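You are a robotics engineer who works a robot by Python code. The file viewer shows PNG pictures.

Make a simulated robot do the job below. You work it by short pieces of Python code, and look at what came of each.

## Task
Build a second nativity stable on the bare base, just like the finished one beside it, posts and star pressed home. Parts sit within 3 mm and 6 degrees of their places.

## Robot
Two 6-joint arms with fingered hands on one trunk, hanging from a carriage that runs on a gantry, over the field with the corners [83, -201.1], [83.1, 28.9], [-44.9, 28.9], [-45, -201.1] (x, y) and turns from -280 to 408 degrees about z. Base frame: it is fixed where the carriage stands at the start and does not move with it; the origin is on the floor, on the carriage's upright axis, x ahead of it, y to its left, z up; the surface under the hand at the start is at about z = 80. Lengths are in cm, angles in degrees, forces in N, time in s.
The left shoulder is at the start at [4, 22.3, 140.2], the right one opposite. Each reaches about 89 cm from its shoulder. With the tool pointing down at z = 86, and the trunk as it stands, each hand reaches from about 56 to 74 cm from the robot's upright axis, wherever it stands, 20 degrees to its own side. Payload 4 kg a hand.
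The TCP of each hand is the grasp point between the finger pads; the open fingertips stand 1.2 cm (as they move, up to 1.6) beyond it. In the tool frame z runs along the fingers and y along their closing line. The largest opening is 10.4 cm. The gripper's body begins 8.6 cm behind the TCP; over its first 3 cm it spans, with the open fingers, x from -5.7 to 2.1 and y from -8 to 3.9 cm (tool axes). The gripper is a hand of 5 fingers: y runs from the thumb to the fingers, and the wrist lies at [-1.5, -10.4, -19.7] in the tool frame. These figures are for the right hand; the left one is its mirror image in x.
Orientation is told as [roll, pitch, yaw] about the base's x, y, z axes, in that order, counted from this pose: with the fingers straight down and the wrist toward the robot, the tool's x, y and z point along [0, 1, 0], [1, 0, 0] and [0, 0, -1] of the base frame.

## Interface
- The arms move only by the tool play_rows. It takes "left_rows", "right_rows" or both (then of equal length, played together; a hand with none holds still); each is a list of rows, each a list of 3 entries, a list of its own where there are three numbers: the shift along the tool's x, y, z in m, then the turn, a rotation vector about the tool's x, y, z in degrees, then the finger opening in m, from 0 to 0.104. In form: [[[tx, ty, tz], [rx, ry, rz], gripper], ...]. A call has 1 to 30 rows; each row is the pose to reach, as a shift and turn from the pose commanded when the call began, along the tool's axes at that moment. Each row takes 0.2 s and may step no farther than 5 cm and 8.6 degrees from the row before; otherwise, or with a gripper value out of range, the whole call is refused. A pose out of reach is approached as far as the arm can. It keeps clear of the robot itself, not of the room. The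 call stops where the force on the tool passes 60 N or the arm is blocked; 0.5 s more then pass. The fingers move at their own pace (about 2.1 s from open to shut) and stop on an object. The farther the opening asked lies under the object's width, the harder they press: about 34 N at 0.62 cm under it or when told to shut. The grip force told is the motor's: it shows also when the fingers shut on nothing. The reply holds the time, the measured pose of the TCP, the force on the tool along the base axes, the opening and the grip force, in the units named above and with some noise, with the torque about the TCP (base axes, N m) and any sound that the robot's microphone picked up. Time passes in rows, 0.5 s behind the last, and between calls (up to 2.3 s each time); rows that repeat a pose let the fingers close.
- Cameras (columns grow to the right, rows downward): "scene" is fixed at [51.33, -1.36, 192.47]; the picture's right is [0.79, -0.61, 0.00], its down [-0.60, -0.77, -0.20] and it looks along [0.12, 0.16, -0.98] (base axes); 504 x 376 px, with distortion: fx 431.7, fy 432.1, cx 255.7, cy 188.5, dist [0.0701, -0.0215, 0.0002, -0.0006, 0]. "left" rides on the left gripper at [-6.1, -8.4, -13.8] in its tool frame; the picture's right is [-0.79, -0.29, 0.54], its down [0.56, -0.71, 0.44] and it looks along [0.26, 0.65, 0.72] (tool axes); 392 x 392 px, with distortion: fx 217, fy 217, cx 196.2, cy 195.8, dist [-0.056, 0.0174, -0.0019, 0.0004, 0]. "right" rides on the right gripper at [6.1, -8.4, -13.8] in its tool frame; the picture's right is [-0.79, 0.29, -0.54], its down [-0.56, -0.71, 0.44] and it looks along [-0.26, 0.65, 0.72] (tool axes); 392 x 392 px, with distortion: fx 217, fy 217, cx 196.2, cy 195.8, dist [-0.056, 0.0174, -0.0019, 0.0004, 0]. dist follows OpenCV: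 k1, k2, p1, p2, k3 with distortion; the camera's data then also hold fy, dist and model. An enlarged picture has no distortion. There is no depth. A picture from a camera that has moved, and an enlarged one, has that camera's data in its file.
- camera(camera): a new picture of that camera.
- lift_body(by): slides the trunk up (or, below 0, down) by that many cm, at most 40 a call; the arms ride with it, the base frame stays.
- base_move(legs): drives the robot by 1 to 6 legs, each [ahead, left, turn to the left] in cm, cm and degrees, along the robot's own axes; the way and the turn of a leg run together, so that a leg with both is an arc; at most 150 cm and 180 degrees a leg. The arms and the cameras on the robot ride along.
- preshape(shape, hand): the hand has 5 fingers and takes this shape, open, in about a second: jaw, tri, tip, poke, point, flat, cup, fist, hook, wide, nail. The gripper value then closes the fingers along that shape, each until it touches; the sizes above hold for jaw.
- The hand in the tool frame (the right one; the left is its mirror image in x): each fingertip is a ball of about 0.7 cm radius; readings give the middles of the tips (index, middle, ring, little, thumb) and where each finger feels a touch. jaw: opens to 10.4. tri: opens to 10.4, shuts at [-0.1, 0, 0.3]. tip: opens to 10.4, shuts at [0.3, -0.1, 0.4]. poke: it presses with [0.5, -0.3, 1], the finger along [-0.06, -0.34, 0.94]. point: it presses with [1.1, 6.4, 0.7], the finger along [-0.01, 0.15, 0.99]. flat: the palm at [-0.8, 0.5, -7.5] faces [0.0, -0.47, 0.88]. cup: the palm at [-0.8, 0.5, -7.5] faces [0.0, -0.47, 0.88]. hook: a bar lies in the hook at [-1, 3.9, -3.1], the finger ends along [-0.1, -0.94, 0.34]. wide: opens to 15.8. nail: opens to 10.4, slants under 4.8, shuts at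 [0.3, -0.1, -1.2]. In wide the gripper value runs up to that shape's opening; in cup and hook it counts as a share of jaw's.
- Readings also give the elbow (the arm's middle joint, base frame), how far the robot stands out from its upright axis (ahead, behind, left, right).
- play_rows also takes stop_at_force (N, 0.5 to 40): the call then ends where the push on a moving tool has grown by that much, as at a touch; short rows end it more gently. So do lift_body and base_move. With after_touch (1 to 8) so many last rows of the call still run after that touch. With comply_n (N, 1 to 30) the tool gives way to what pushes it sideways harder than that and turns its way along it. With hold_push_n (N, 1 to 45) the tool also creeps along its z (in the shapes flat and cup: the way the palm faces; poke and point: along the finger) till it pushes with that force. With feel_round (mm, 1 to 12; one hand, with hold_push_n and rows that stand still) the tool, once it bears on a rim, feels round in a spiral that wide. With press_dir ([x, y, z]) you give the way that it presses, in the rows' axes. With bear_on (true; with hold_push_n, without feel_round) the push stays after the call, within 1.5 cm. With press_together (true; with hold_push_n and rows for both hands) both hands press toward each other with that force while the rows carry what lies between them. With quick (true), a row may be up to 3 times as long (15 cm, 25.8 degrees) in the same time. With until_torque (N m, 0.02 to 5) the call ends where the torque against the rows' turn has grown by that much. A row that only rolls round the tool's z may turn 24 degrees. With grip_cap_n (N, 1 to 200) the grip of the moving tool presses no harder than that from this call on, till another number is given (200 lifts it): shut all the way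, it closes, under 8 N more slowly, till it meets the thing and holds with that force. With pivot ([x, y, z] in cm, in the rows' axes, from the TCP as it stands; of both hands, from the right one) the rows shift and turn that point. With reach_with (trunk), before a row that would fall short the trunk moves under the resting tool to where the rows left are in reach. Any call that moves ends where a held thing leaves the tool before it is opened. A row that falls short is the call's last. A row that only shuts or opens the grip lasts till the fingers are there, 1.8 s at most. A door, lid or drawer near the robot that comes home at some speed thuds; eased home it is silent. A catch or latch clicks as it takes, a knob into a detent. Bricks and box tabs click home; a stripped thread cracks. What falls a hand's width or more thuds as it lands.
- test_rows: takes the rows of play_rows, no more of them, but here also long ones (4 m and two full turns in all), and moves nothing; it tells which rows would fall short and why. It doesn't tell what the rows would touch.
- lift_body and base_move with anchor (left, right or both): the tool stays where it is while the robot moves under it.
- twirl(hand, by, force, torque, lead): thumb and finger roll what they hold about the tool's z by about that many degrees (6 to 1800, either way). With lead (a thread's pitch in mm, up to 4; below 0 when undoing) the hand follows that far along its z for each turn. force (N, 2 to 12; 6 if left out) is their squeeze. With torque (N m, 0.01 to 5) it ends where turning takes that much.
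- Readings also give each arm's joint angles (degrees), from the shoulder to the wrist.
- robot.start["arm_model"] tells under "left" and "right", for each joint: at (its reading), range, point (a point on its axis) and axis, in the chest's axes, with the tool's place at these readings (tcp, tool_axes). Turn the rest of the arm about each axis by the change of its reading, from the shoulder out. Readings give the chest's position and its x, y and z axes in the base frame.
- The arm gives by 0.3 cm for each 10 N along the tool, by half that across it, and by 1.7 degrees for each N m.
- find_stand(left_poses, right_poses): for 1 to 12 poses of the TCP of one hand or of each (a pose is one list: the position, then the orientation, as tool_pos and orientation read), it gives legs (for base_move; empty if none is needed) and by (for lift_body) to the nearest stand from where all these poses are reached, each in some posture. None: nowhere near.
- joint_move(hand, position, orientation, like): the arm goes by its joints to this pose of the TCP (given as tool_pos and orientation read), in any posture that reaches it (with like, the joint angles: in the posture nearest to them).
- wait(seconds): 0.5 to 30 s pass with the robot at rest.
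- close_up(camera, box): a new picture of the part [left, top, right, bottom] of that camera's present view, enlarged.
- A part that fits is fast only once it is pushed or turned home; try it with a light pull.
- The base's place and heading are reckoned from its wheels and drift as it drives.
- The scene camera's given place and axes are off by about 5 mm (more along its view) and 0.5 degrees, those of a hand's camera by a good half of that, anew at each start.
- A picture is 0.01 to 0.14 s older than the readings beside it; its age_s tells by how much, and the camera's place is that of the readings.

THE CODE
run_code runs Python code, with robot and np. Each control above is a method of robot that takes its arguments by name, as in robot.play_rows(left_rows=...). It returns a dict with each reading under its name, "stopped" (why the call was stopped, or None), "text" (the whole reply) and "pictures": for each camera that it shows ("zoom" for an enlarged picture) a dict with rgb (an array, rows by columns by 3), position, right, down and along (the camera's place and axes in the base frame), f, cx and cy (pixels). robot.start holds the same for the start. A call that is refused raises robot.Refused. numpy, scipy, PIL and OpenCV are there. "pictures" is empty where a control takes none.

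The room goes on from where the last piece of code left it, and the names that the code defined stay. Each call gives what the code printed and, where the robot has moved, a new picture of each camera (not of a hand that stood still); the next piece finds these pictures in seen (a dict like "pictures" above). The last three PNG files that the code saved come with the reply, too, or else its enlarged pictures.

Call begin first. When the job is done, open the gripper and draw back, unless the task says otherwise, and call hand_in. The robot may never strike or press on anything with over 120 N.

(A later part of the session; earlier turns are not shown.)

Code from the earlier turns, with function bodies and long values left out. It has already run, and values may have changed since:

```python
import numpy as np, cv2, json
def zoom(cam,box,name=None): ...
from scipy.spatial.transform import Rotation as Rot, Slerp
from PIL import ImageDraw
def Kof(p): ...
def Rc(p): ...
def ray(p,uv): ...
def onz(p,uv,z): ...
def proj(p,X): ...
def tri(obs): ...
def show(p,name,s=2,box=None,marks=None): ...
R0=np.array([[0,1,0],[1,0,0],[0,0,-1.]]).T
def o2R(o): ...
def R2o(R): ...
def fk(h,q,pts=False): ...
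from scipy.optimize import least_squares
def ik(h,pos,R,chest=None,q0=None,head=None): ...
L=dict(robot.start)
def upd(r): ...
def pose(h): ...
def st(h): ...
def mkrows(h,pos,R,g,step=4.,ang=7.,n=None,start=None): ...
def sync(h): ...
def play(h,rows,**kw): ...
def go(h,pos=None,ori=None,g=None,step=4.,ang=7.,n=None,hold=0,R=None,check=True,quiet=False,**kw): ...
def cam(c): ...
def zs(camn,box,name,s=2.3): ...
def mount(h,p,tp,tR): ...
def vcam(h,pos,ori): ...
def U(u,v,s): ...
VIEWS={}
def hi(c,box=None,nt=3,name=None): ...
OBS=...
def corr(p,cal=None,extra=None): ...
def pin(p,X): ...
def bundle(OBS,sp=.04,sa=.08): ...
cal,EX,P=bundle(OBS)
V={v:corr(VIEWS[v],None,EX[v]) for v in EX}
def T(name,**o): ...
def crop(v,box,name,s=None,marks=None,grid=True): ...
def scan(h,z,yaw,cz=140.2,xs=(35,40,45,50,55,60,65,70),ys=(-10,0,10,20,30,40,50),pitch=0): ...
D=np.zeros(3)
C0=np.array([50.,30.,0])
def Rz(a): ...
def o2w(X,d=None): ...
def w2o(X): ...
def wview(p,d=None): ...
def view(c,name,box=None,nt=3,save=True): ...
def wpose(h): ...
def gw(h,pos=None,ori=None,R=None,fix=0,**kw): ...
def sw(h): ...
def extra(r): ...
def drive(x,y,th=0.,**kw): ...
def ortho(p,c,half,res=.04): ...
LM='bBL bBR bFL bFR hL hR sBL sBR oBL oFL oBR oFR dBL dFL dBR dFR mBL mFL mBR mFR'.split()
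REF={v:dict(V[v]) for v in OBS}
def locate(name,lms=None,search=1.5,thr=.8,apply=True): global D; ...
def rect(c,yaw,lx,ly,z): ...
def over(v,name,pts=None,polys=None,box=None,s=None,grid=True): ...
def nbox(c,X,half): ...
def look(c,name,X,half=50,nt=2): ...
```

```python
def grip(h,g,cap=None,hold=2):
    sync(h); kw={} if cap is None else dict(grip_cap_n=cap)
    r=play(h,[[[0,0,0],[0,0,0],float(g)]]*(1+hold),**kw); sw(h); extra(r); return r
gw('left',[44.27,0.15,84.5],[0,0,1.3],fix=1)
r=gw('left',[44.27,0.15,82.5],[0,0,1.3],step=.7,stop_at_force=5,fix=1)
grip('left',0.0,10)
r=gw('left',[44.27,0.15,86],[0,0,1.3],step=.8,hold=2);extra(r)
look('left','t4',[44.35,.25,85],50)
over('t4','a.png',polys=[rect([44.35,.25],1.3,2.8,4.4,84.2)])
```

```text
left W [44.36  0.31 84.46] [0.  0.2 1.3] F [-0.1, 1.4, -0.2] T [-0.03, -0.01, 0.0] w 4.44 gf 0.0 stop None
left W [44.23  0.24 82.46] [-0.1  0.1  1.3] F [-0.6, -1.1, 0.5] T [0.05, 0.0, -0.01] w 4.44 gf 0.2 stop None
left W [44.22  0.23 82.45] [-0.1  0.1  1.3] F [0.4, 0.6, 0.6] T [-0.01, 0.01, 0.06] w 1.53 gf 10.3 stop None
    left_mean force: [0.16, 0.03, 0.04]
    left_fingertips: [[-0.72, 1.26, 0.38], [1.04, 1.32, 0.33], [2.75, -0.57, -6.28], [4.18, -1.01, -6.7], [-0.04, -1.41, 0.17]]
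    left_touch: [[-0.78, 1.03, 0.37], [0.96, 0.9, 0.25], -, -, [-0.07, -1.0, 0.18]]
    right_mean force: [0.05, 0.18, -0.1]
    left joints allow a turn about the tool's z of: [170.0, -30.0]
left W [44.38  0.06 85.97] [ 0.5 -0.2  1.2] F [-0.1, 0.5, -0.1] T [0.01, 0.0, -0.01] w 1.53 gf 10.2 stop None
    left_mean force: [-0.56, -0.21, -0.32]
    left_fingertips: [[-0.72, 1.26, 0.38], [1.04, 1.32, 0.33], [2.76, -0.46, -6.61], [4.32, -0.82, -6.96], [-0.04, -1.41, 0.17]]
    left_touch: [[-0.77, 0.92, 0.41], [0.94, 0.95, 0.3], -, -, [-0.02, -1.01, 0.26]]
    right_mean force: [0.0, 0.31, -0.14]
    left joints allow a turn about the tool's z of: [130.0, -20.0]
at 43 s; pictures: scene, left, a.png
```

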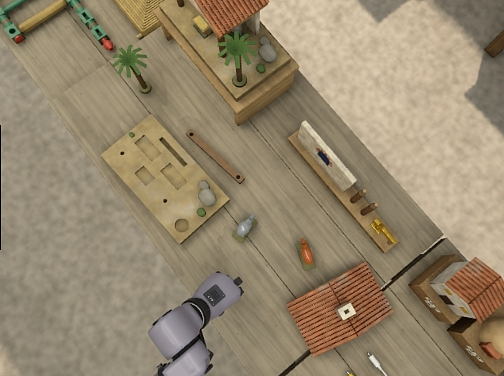

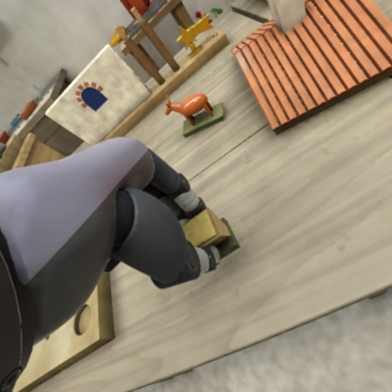

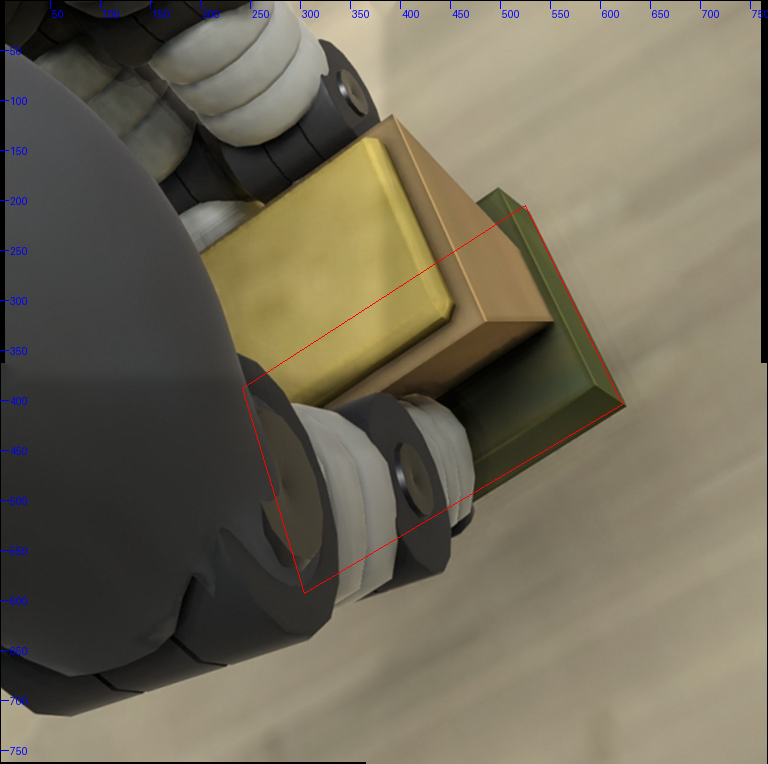

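```python
gw('left',[46,6,96],[0,0,4.3])
drive(0,5)
gw('left',[45.9,37.4,90],[0,0,4.3],hold=1)
gw('right',[48,-14,98],[0,-20,70],hold=2)
view('left','t5',[150,170,392,392],3,save=False); locate('t5')
look('right','t6',[45.9,37.4,86],40)
over('t5','a.png',pts=[P[k] for k in LM]);over('t6','b.png',pts=[P[k] for k in LM])
```

```text
left W [45.88  5.99 96.04] [-0.3  0.2  4.2] F [-0.8, -0.8, 0.8] T [0.02, 0.0, -0.05] w 1.37 gf 9.7 stop None
drive [-0.2, 4.89, -0.1] [-0.07, 4.62, 140.23] [1.0, 0.0002, 0.0] None
left W [45.87 37.34 89.89] [0.  0.  4.4] F [-0.7, -0.3, 0.1] T [0.0, 0.01, 0.01] w 1.4 gf 10.1 stop None
right W [ 47.97 -14.11  98.01] [ -0.3 -20.1  70. ] F [0.6, -0.6, 1.0] T [0.01, 0.01, -0.02] w 10.37 gf 0.0 stop None
locate t5 D [-0.05  0.05 -0.02] hL:0.03 hR:0.01 dBL:0.01 dFL:0.05 mFL:0.01 mBR:0.04 mFR:0.01
at 51 s; pictures: scene, right, left, a.png, b.png
```

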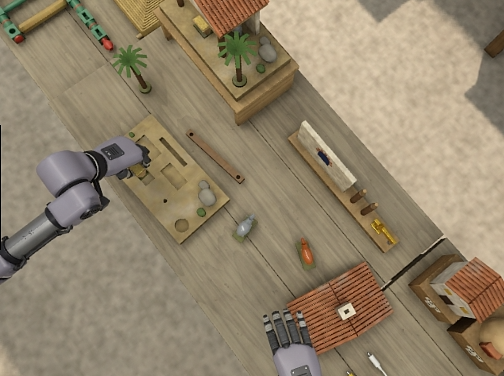

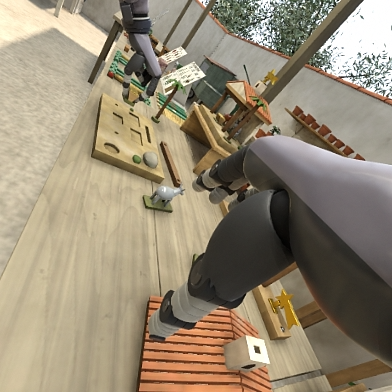

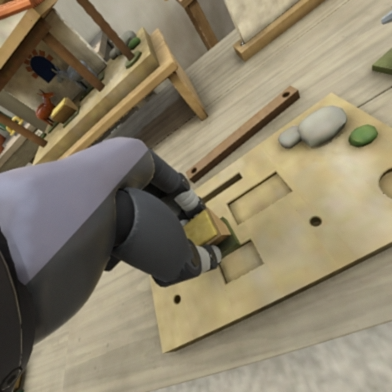

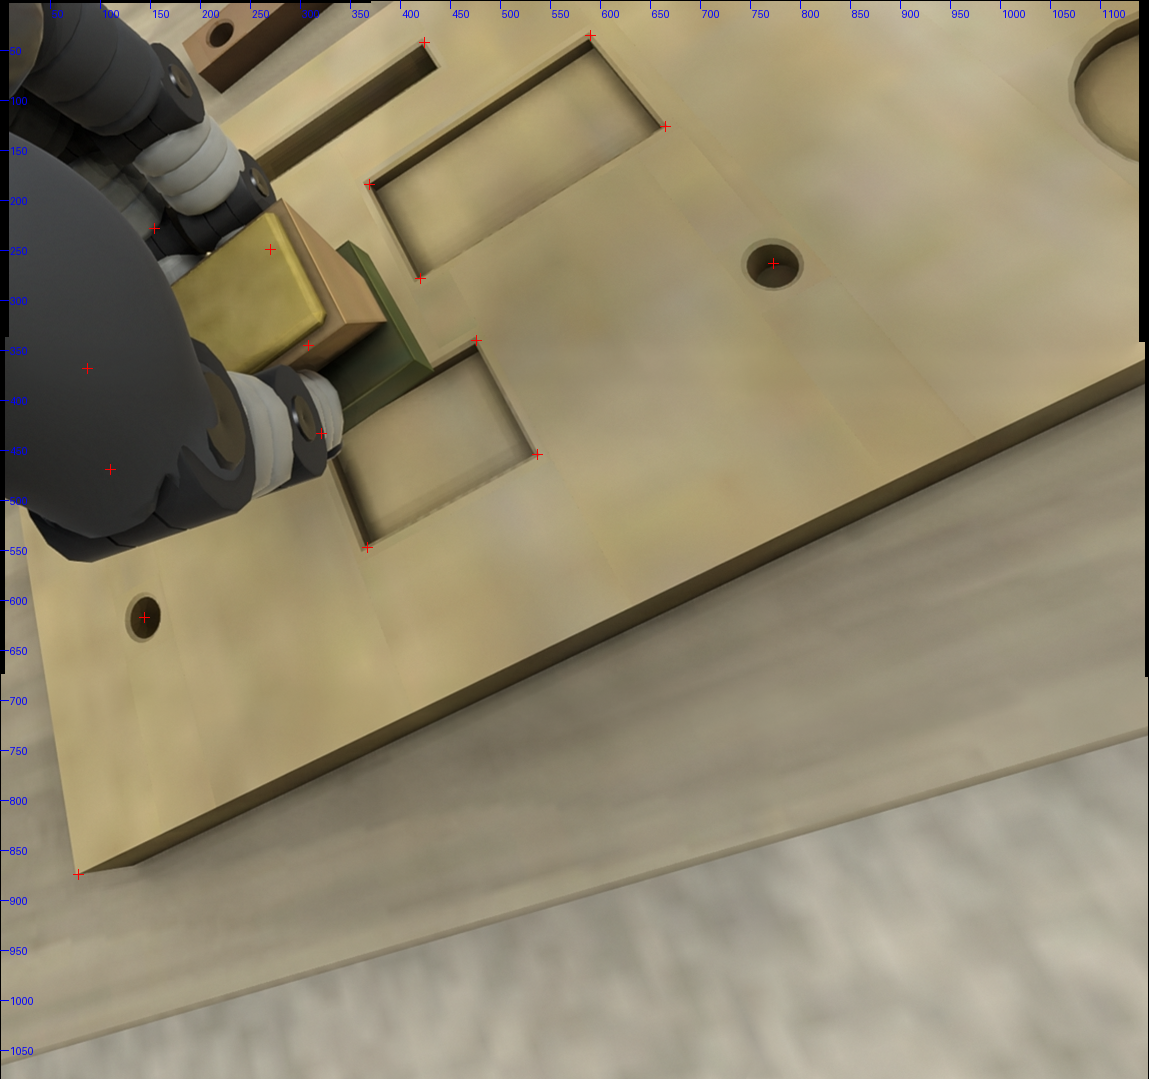

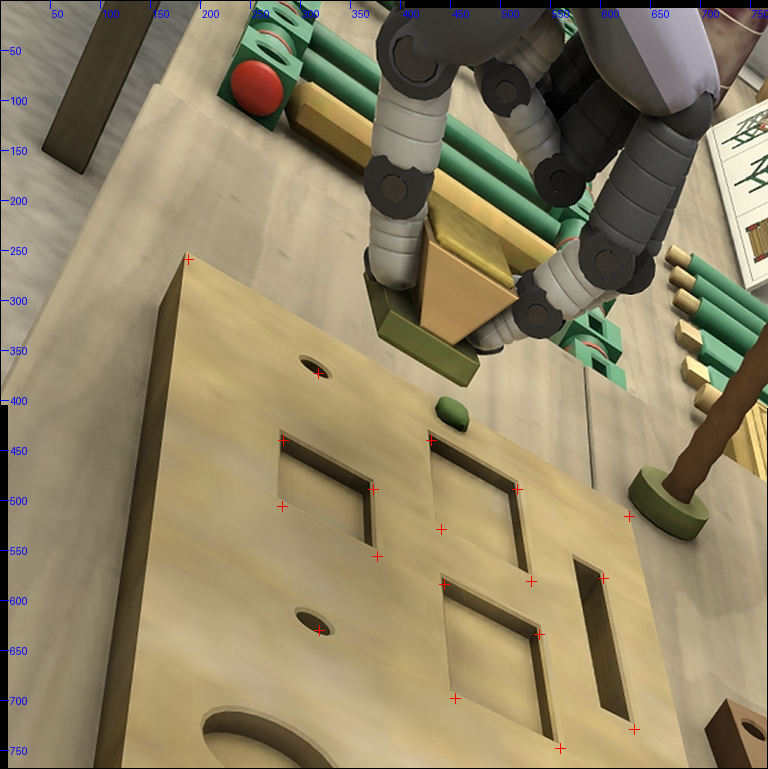

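```python
def fitview(name,obs,sp=.05,sa=.3,addref=False):
    p0=V[name]; X=np.array([P[k] for k in obs]); uv=np.array(list(obs.values()),float)
    def mk(x):
        R=Rc(p0); q=dict(p0); q['position']=p0['position']+x[:3]; q['right'],q['down'],q['along']=(R@Rot.from_rotvec(np.radians(x[3:])).as_matrix()).T; return q
    s=least_squares(lambda x:np.r_[(pin(mk(x),X)-uv).ravel()/1.5,x[:3]/sp,x[3:]/sa],np.zeros(6),loss='soft_l1')
    V[name]=mk(s.x); print('fitview',name,s.x,'rms',np.sqrt(((pin(V[name],X)-uv)**2).mean()).round(1))
    if addref: REF[name]=dict(V[name]); OBS[name]=obs
def fitobj(h,obs,x0,prior=(1,1,1,8,8,8)):
    """obs: list of (view, model point or (pt,pt) line, uv). pose in the tool frame of h (or world if h None); x0=(t,R)"""
    def mk(x): return x0[0]+x[:3], x0[1]@Rot.from_rotvec(np.radians(x[3:])).as_matrix()
    def res(x):
        t,R=mk(x); out=[]
        for v,m,uv in obs:
            m=np.atleast_2d(np.array(m,float)); X=m@R.T+t
            if h: tp,tR=V[v]['tw'][h]; X=X@tR.T+tp
            q=pin(V[v],X); k=np.linalg.norm(X[0]-V[v]['position'])/V[v]['f']/.03
            if len(m)==1: out+=list((q[0]-uv)*k)
            else:
                d=q[1]-q[0]; d/=np.linalg.norm(d); e=np.array(uv)-q[0]; out.append((d[0]*e[1]-d[1]*e[0])*k)
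        return np.array(out)
    s=least_squares(lambda x:np.r_[res(x),x/np.array(prior)],np.zeros(6),loss='soft_l1')
    sd=np.sqrt(np.diag(np.linalg.inv(s.jac.T@s.jac)))
    t,R=mk(s.x); print('fit res(cm)',(res(s.x)*.03).round(2),'sd',sd)
    if h:
        tp,tR=wpose(h); print('in tool',t,'world',tp+tR@t,Rot.from_matrix(tR@R).as_euler('xyz',degrees=True))
    else: print('world',t,Rot.from_matrix(R).as_euler('xyz',degrees=True))
    return t,R
def toolfor(G,pos,yaw,Rw=None):
    t,R=G; Rt=(Rz(yaw) if Rw is None else Rw)@R.T
    return np.array(pos,float)-Rt@t,Rt
fitview('t6',dict(bFL=(186,253),hL=(315,367),hR=(314,621),mFL=(279,430),mBL=(373,481),mFR=(278,498),mBR=(375,548),oFL=(428,430),oBL=(517,482),oBR=(529,574),dFL=(441,575),dBL=(540,626),dFR=(451,690),dBR=(558,742),sFL=(573,555),sBL=(603,572),sBR=(632,722)),addref=True)
a,b=1.4,2.2
ob=[('t6',[-1.4,-2.1,3.0],(428,243)),('t6',[1.4,-2.1,3.0],(519,297)),('t6',[-a,-b,.7],(387,313)),('t6',[a,-b,.7],(479,365)),('t6',[-a,-b,0],(379,337)),('t6',[a,-b,0],(467,387)),
('t5',[1.4,-2.1,3],(281,199)),('t5',[-1.4,-2.1,3],(344,323)),('t5',[a,-b,.7],(348,241)),('t5',[-a,-b,.7],(412,358)),('t5',[-a,-b,0],(433,370)),('t5',[[-a,-b,0],[-a,b,0]],(343,432)),('t5',[[1.4,-2.1,3],[1.4,2.1,3]],(172,287))]
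G=fitobj('left',ob,(np.array([0,0,1.8]),R0.T))
YB=4.3
cm=np.mean([P[k] for k in('mBL','mBR','mFL','mFR')],0);print(cm)
tp,tR=toolfor(G,[cm[0],cm[1],82.5],YB);print(tp,R2o(tR))
```

```text
fitview t6 [ 0.03 -0.   -0.01 -0.16  0.08 -0.11] rms 1.4
fit res(cm) [ 0.03 -0.06  0.01  0.    0.1   0.04  0.05  0.06 -0.02 -0.05  0.06  0.01
 -0.01  0.01  0.06  0.04 -0.    0.03  0.07  0.05  0.    0.03  0.04 -0.03] sd [0.03 0.04 0.03 0.86 0.51 0.74]
in tool [0.06 0.01 2.08] world [45.89 37.38 87.82] [-1.83  0.41  8.18]
[45.9  37.45 82.01]
[45.88 37.32 84.57] [ 1.85 -0.28  0.49]
at 51 s; pictures: none, as the robot has not moved
```

```python
def objw(h,G):
    tp,tR=wpose(h); return tp+tR@G[0],tR@G[1]
def so(h,G):
    p,R=objw(h,G); print('  obj',p,Rot.from_matrix(R).as_euler('xyz',degrees=True).round(1))
def goobj(h,G,pos,yaw,**kw):
    tp,tR=toolfor(G,pos,yaw); r=gw(h,tp,R=tR,**kw); so(h,G); return r
def opoly(h,G,pts):
    p,R=objw(h,G); return np.array(pts)@R.T+p
goobj('left',G,[cm[0],cm[1],83.5],YB,step=1.5,hold=1)
goobj('left',G,[cm[0],cm[1],82.3],YB,step=.5,hold=1,fix=3)
look('left','t7',[cm[0],cm[1],82.5],40);look('right','t8',[cm[0],cm[1],83],20,1)
pl=[opoly('left',G,rect([0,0],0,2.8,4.4,0)),[P[k] for k in('mBL','mBR','mFR','mFL')]]
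over('t7','a.png',polys=pl);over('t8','b.png',s=2)
```

```text
left W [45.9  37.13 85.61] [ 1.7 -0.6  0.3] F [-0.7, 0.3, 0.8] T [-0.03, -0.01, 0.0] w 1.44 gf 9.7 stop None
  obj [45.94 37.25 83.54] [-0.2 -0.3  4.1]
left W [45.92 37.47 84.25] [ 1.3 -0.1  0.3] F [0.2, -0.2, 0.5] T [0.0, -0.04, 0.02] w 1.31 gf 9.8 stop None
  obj [45.94 37.57 82.17] [-0.5  0.2  4.1]
at 55 s; pictures: scene, left, a.png, b.png
```

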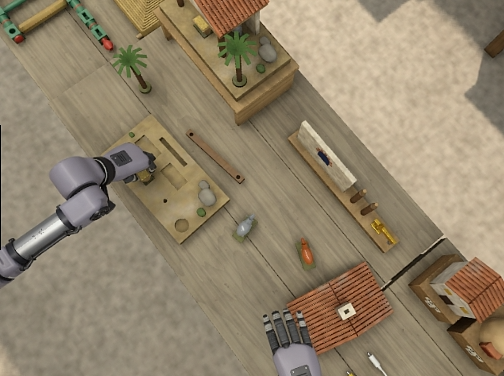

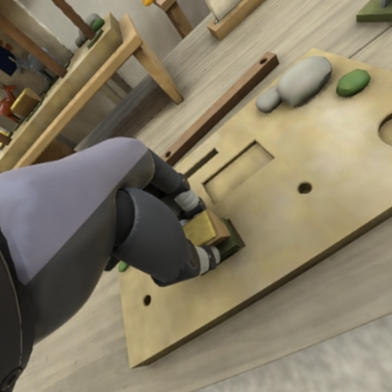

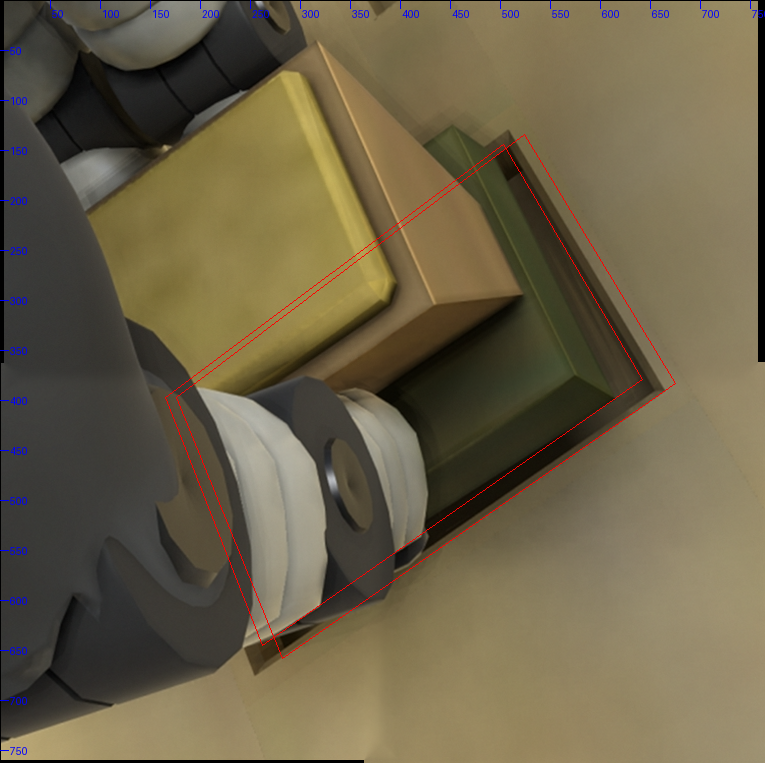

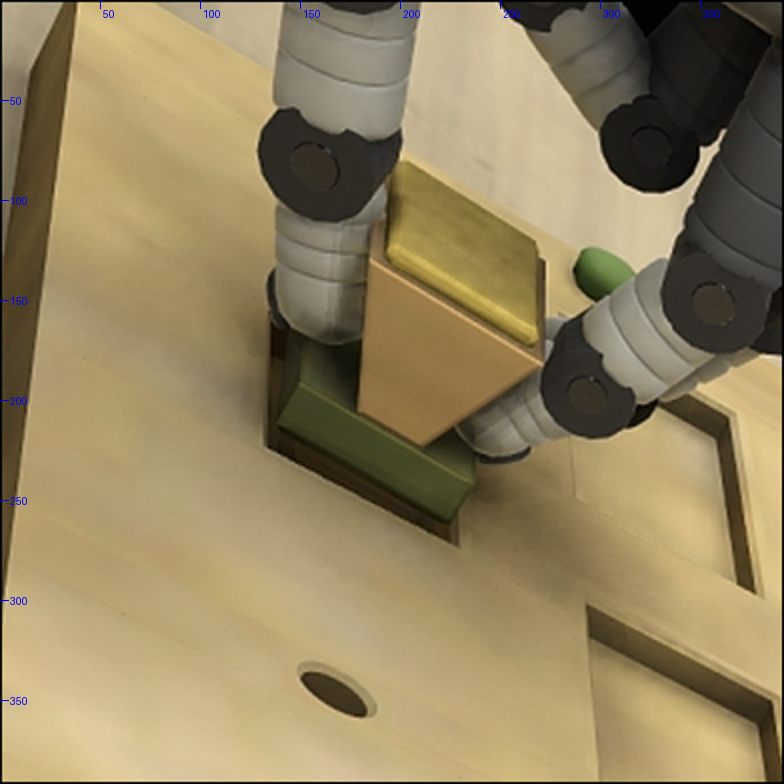

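```python
rc=[onz(V['t7'],uv,82.02) for uv in[(508,130),(665,391),(255,675)]];print(rc,(rc[0]+rc[2])/2)
ob=[('t7',[1.4,-2.1,3],(319,41)),('t7',[-1.4,-2.1,3],(434,305)),('t7',[a,-b,.7],(453,125)),('t7',[-a,-b,.7],(575,374)),('t7',[-a,-b,0],(615,398)),('t7',[[-a,-b,0],[-a,b,0]],(430,520)),('t7',[[1.4,-2.1,3],[1.4,2.1,3]],(90,208))]
G2=fitobj('left',ob,G,prior=(.3,.3,.04,2,2,3))
for d in ([0,0,.3],[0,0,0],[0,-.1,0],[0,-.1,0],[0,.1,0],[0,0,0],[0,-.1,0]):
    sync('left'); p0=pose('left')[0]
    go('left',p0+np.array(d),n=1,hold=1,check=False,quiet=True); print(d,pose('left')[0]-p0,L['left_orientation'],L['left_joint angles'],L['chest position'])
```

```text
[array([47.71, 35.42, 82.02]), array([44.58, 35.19, 82.02]), array([44.23, 39.91, 82.02])] [45.97 37.66 82.02]
fit res(cm) [-0.03  0.    0.01 -0.01  0.02  0.03  0.03  0.01 -0.01 -0.01 -0.04  0.  ] sd [0.03 0.04 0.04 0.66 0.66 0.61]
in tool [0.28 0.09 2.07] world [46.02 37.79 82.19] [-1.21  0.62  1.37]
[0, 0, 0.3] [-0.03 -0.02  0.38] [1.3, -0.2, 0.3] [-4.5, 8.8, 0.0, 96.4, 6.5, -54.6, 1.6] [-0.07, 4.65, 140.23]
[0, 0, 0] [0.01 0.   0.  ] [1.3, -0.2, 0.3] [-4.5, 8.8, 0.0, 96.4, 6.5, -54.6, 1.6] [-0.07, 4.66, 140.23]
[0, -0.1, 0] [ 0.    0.   -0.01] [1.3, -0.2, 0.3] [-4.5, 8.8, 0.0, 96.4, 6.5, -54.6, 1.6] [-0.07, 4.65, 140.23]
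[0, -0.1, 0] [ 0.05 -0.22 -0.08] [1.3, -0.2, 0.3] [-4.5, 8.5, 0.0, 96.4, 6.2, -54.6, 1.5] [-0.07, 4.65, 140.23]
[0, 0.1, 0] [-0.1   0.09  0.04] [1.3, -0.2, 0.3] [-4.6, 8.6, 0.0, 96.5, 6.3, -54.6, 1.6] [-0.08, 4.66, 140.23]
[0, 0, 0] [-0.01  0.   -0.01] [1.3, -0.2, 0.3] [-4.6, 8.7, 0.0, 96.5, 6.3, -54.6, 1.6] [-0.07, 4.66, 140.23]
[0, -0.1, 0] [ 0.16 -0.05 -0.05] [1.3, -0.2, 0.3] [-4.5, 8.5, 0.0, 96.4, 6.3, -54.6, 1.5] [-0.07, 4.65, 140.23]
at 59 s; pictures: scene, left
```

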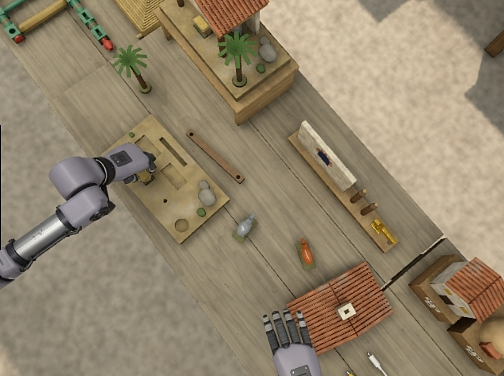

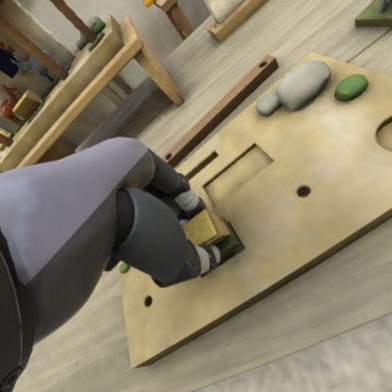

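```python
G=G2; c=(rc[0]+rc[2])/2
goobj('left',G,[c[0],c[1],82.35],YB,step=.5,hold=1,fix=2)
r=goobj('left',G,[c[0],c[1],81.2],YB,step=.2,stop_at_force=3);extra(r)
look('left','t7',[cm[0],cm[1],82.5],40);look('right','t8',[cm[0],cm[1],83],20,1)
over('t7','a.png');over('t8','b.png',s=2)
```

```text
left W [45.94 37.31 84.37] [ 2.4 -1.1  3.4] F [0.3, -1.1, 0.1] T [0.02, 0.04, 0.0] w 1.42 gf 10.2 stop None
  obj [46.05 37.68 82.32] [-0.1 -0.4  4.5]
left W [45.82 37.19 83.8 ] [ 2.7 -1.2  3.3] F [0.0, 0.3, -0.1] T [0.0, 0.04, 0.02] w 1.31 gf 9.1 stop stopped in row 5 (left hand): the force on the tool changed by as much as was asked; the commanded pose now lies on the row's line, as far along as the tool got
  obj [45.94 37.57 81.75] [ 0.2 -0.5  4.4]
    left_fingertips: [[-0.76, 1.32, 0.35], [1.04, 1.32, 0.33], [2.67, -0.4, -6.7], [4.35, -0.72, -7.07], [-0.08, -1.35, 0.25]]
    left_touch: [[-0.77, 0.89, 0.34], [1.07, 0.9, 0.29], -, -, [-0.03, -0.98, 0.17]]
    left joints allow a turn about the tool's z of: [170.0, -160.0]
    stopped in row 5 (left hand): the force on the tool changed by as much as was asked; the commanded pose now lies on the row's line, as far along as the tool got
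at 62 s; pictures: scene, left, a.png, b.png
```

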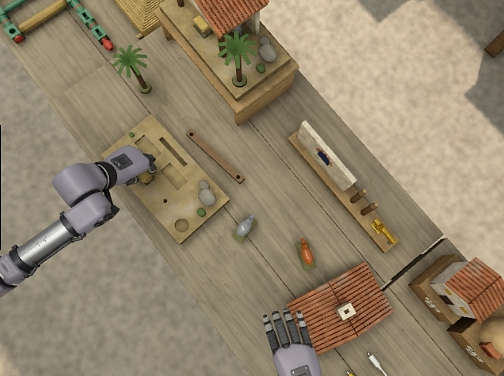

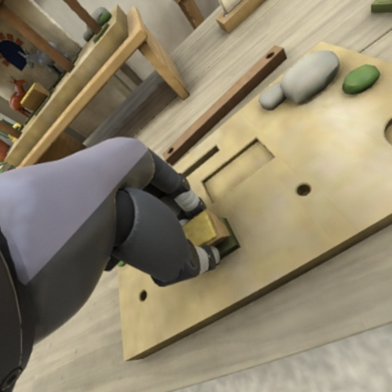

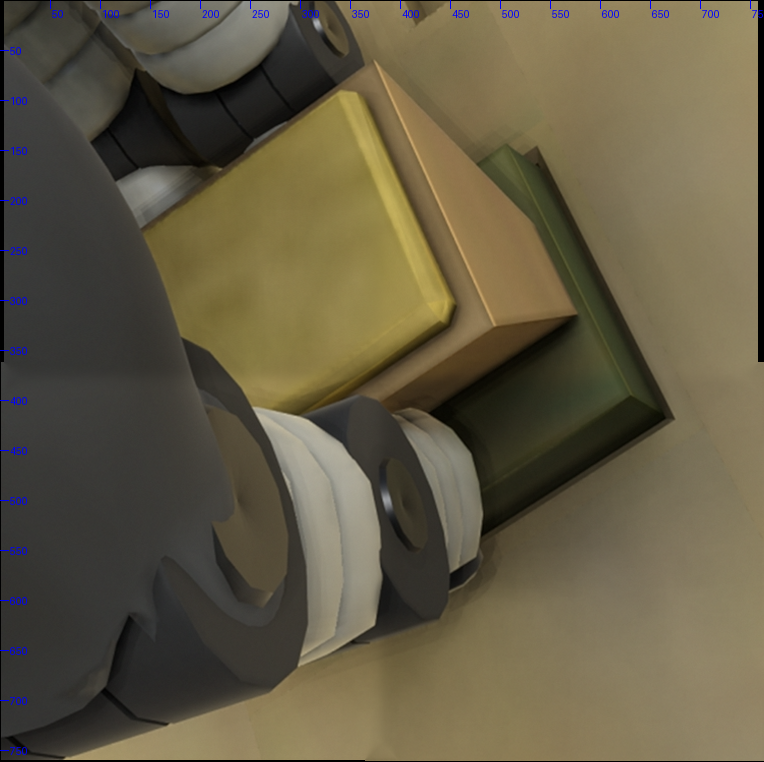

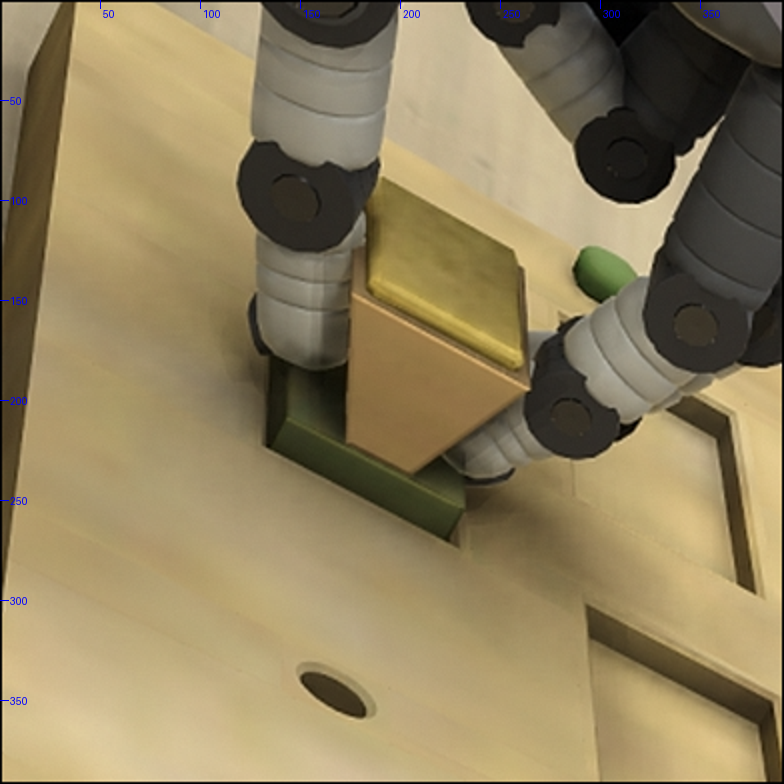

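```python
def rel(h,d,**kw):
    p,R=wpose(h); return gw(h,p+np.array(d,float),**kw)
r=rel('left',[.1,0.03,0],n=1,hold=1);so('left',G)
r=rel('left',[0,0,-.7],step=.1,stop_at_force=5);so('left',G)
look('left','t7',[cm[0],cm[1],82.5],40);look('right','t8',[cm[0],cm[1],83],20,1)
over('t7','a.png');over('t8','b.png',s=2)
```

```text
left W [45.93 37.13 83.85] [ 2.7 -1.1  3.3] F [-0.2, -0.4, 0.0] T [0.04, 0.0, -0.02] w 1.3 gf 10.0 stop None
  obj [46.04 37.51 81.8 ] [ 0.2 -0.4  4.4]
left W [45.96 37.32 83.46] [ 2.6 -1.2  3.2] F [-0.9, -0.1, 1.4] T [-0.03, 0.0, -0.02] w 1.44 gf 10.3 stop stopped in row 8 (left hand): the force on the tool changed by as much as was asked; the commanded pose now lies on the row's line, as far along as the tool got
  obj [46.08 37.7  81.41] [ 0.1 -0.5  4.3]
at 65 s; pictures: scene, left, a.png, b.png
```

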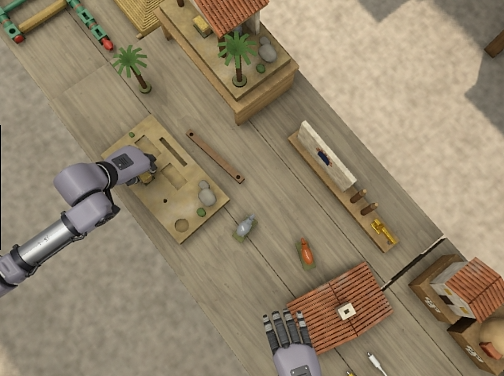

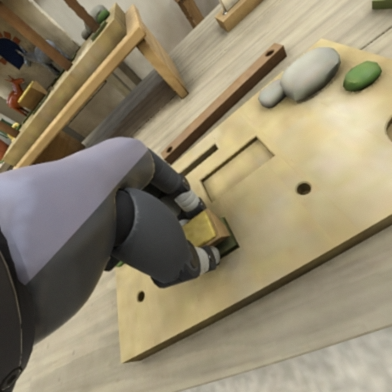

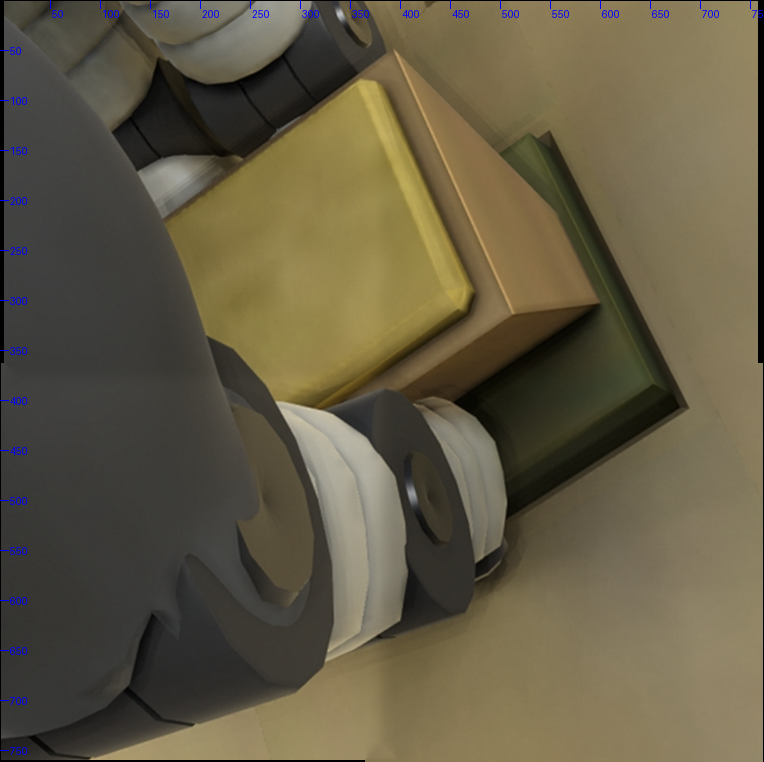

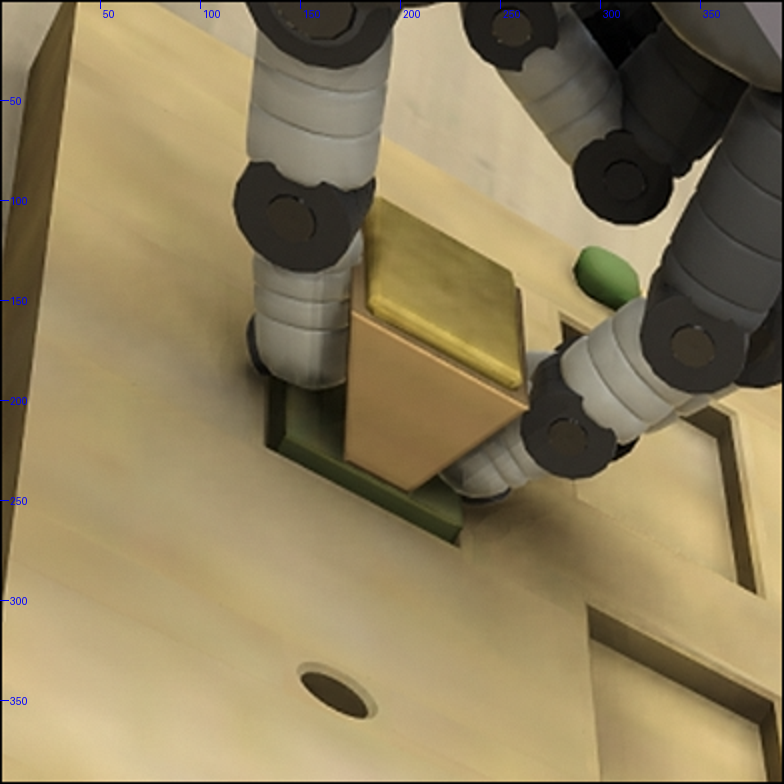

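```python
grip('left',.042,hold=1)
rel('left',[0,0,4],step=.8);rel('left',[4,-5,10])
look('right','t8',[cm[0],cm[1],83],20,1);over('t8','b.png',s=2)
look('left','t7',[cm[0],cm[1],82.5],40);over('t7','a.png')
```

```text
left W [45.97 37.31 83.44] [ 2.7 -1.2  3.2] F [-0.5, -0.1, -0.6] T [-0.01, -0.02, -0.01] w 4.24 gf 0.0 stop None
    left_mean force: [-0.06, 0.13, 0.49]
    left_fingertips: [[-0.81, 2.83, 0.41], [0.95, 2.92, 0.39], [2.59, -0.71, -5.58], [4.32, -0.89, -6.23], [-0.01, -2.99, 0.32]]
    right_mean force: [-0.16, 0.09, -0.07]
    left joints allow a turn about the tool's z of: [170.0, -160.0]
left W [45.92 37.28 87.45] [ 2.7 -1.2  3.2] F [-0.3, -1.2, 0.2] T [0.01, -0.01, 0.01] w 4.24 gf 0.0 stop None
left W [49.94 32.33 97.34] [ 2.7 -1.1  3.2] F [-0.2, -0.3, -0.6] T [0.02, 0.0, 0.03] w 4.24 gf 0.0 stop None
at 69 s; pictures: scene, left, b.png, a.png
```

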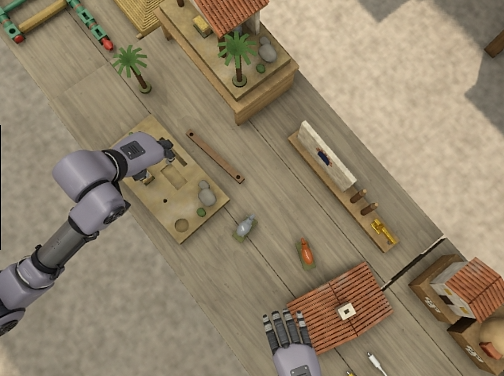

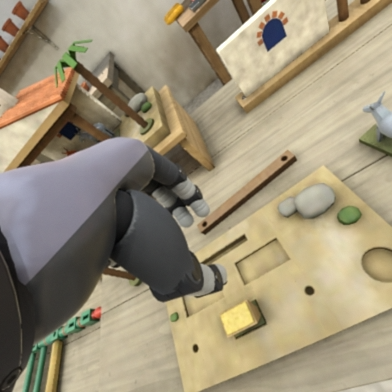

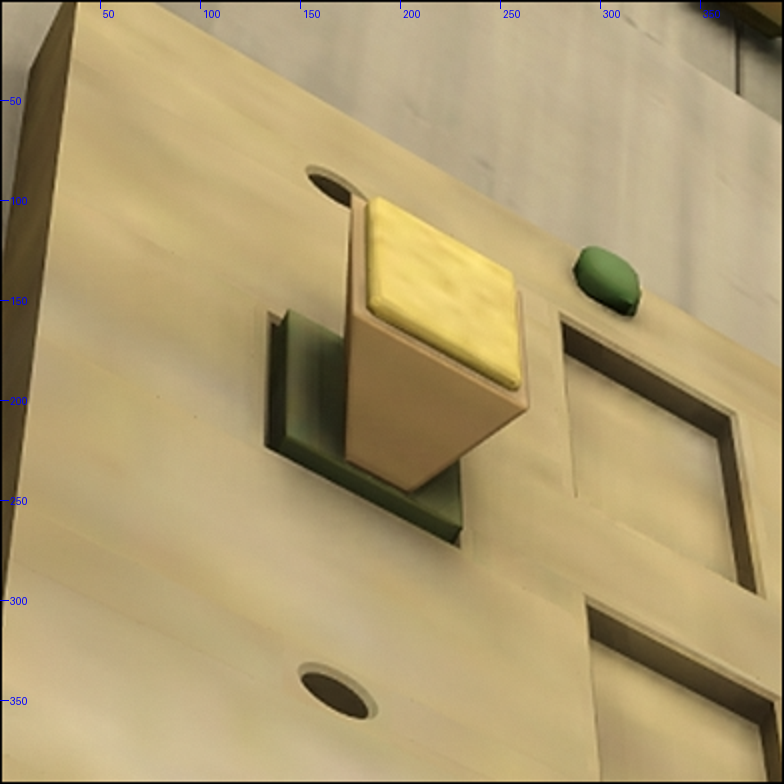

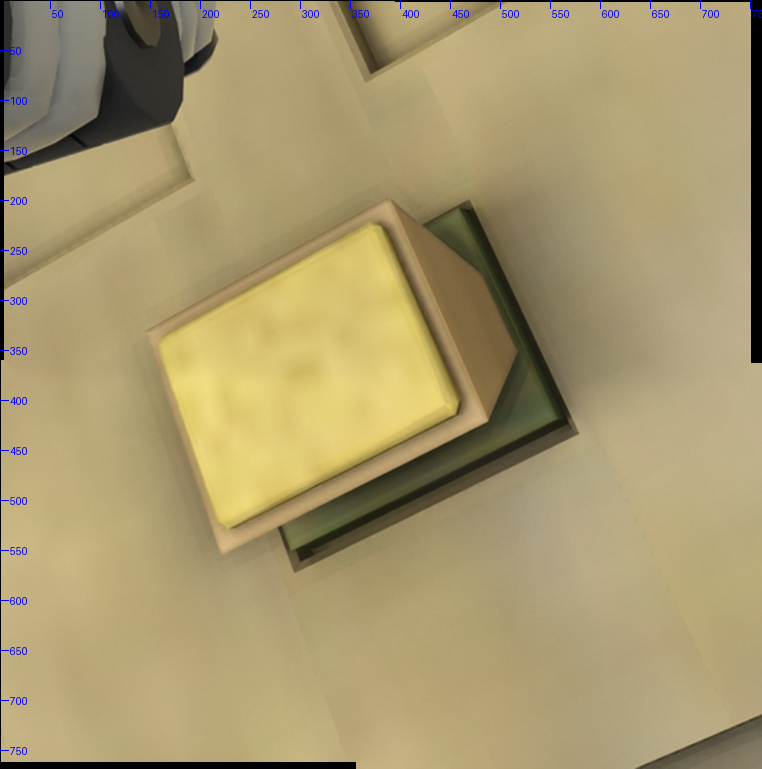

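```python
drive(5,-8)
gw('left',[55,20,98],[0,0,-30],g=.05,hold=1)
view('left','t2',[100,150,392,392],3,save=False); locate('t2')
gw('left',[57.2,10.4,91],[0,0,-77],fix=1)
look('left','t3',[57.6,10.5,83],50);look('right','t4',[57.6,10.5,85],30,1)
def ell(c,yaw,a,b,plane='xy'):
    t=np.linspace(0,2*np.pi,40)
    e=np.c_[a*np.cos(t),b*np.sin(t),0*t] if plane=='xy' else (np.c_[a*np.cos(t),0*t,b*np.sin(t)] if plane=='xz' else np.c_[0*t,a*np.cos(t),b*np.sin(t)])
    return e@Rz(yaw).T+np.array(c)
pl=[rect([57.91,10.63],13,6.7,3.0,80.7),ell(P['dbody'],13,2.1,1.35),ell(P['dbody'],13,2.1,1.35,'xz')]
over('t3','a.png',polys=pl);over('t4','b.png',polys=pl,s=2)
```

```text
drive [5.03, -8.03, -0.0] [4.95, -7.95, 140.28] [1.0, -0.0001, -0.0001] None
left W [54.95 20.04 97.82] [  0.    0.1 -29.7] F [-0.2, 0.1, -0.9] T [-0.03, 0.02, 0.02] w 4.85 gf 0.1 stop None
locate t2 D [ 0.09 -0.02 -0.12] bBR:0.01 sBR:0.02 dBR:0.02
left W [57.26 10.36 91.08] [  0.   -0.2 -77.3] F [0.2, -0.6, 0.1] T [-0.03, -0.01, -0.01] w 4.85 gf 0.1 stop None
at 75 s; pictures: scene, right, left, a.png, b.png
```

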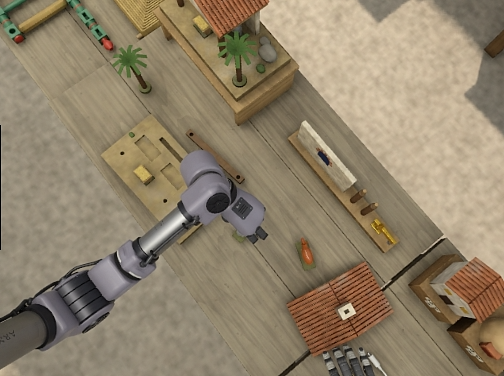

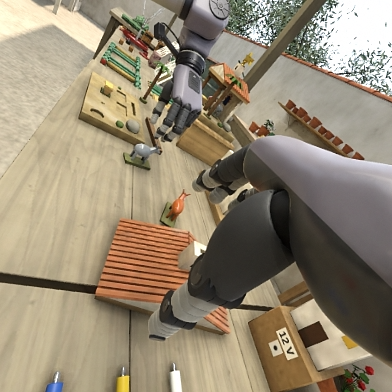

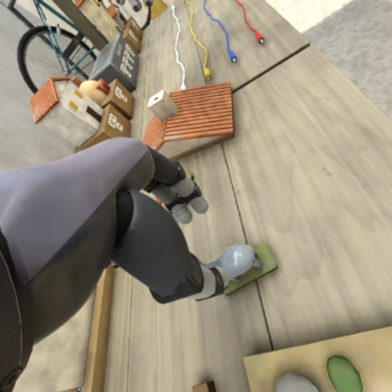

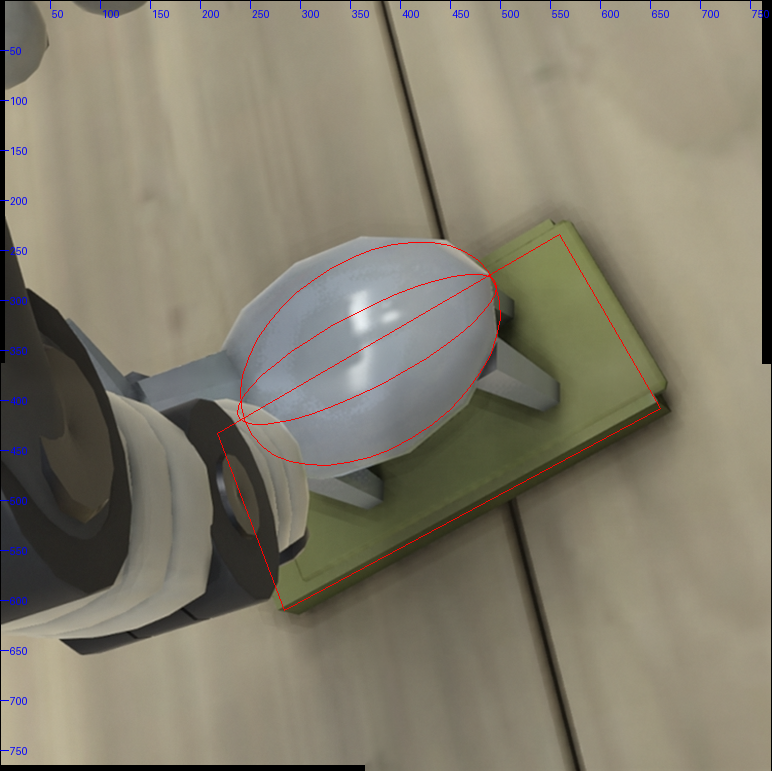

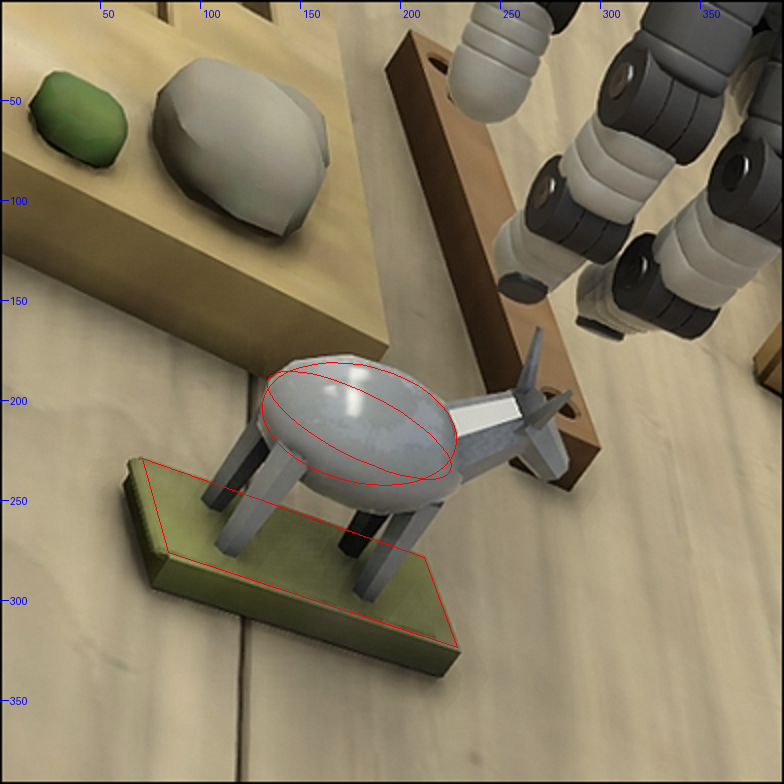

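```python
gw('left',[57.25,10.35,86],[0,0,-77],step=2,fix=1)
r=gw('left',[57.25,10.35,84.15],[0,0,-77],step=.5,stop_at_force=5,fix=1)
grip('left',0.0,12)
r=rel('left',[0,0,3],step=.8,hold=2);extra(r)
look('left','t3',[57.6,10.5,85],60);look('right','t4',[57.6,10.5,86],30,1)
over('t3','a.png');over('t4','b.png',s=2)
```

```text
left W [57.26 10.46 86.08] [  0.   -0.2 -76.7] F [0.5, -0.5, -0.1] T [-0.01, 0.0, 0.02] w 4.85 gf 0.0 stop None
left W [57.3  10.43 84.27] [  0.4  -0.  -77.2] F [-0.9, 0.3, 1.7] T [-0.04, -0.06, -0.03] w 4.92 gf 0.1 stop stopped in row 4 (left hand): the force on the tool changed by as much as was asked; the commanded pose now lies on the row's line, as far along as the tool got
left W [57.26 10.44 84.24] [  0.3   0.2 -77.2] F [0.3, 0.0, 1.0] T [0.0, 0.02, 0.0] w 1.88 gf 9.7 stop None
    left_mean force: [-0.29, -0.12, 1.48]
    left_fingertips: [[-0.7, 1.46, 0.39], [0.95, 1.63, 0.4], [2.65, -0.62, -6.24], [4.17, -0.9, -6.83], [0.11, -2.12, 0.29]]
    left_touch: [[-0.66, 1.12, 0.42], [0.82, 1.19, 0.21], -, -, [0.18, -1.66, 0.41]]
    right_mean force: [-0.11, 0.07, 0.17]
    left joints allow a turn about the tool's z of: [40.0, -70.0]
left W [57.28 10.5  87.46] [  0.3   0.2 -77.2] F [0.2, 0.5, -1.2] T [-0.02, -0.02, 0.01] w 1.96 gf 12.6 stop None
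    left_mean force: [-0.12, 0.16, -0.84]
    left_fingertips: [[-0.7, 1.46, 0.39], [0.95, 1.63, 0.4], [2.71, -0.47, -6.58], [4.33, -0.69, -7.08], [0.11, -2.12, 0.29]]
    left_touch: [[-0.6, 1.1, 0.34], [0.86, 1.28, 0.29], -, -, [0.21, -1.54, 0.32]]
    right_mean force: [-0.37, 0.2, -0.07]
    left joints allow a turn about the tool's z of: [60.0, -70.0]
at 82 s; pictures: scene, left, a.png, b.png
```

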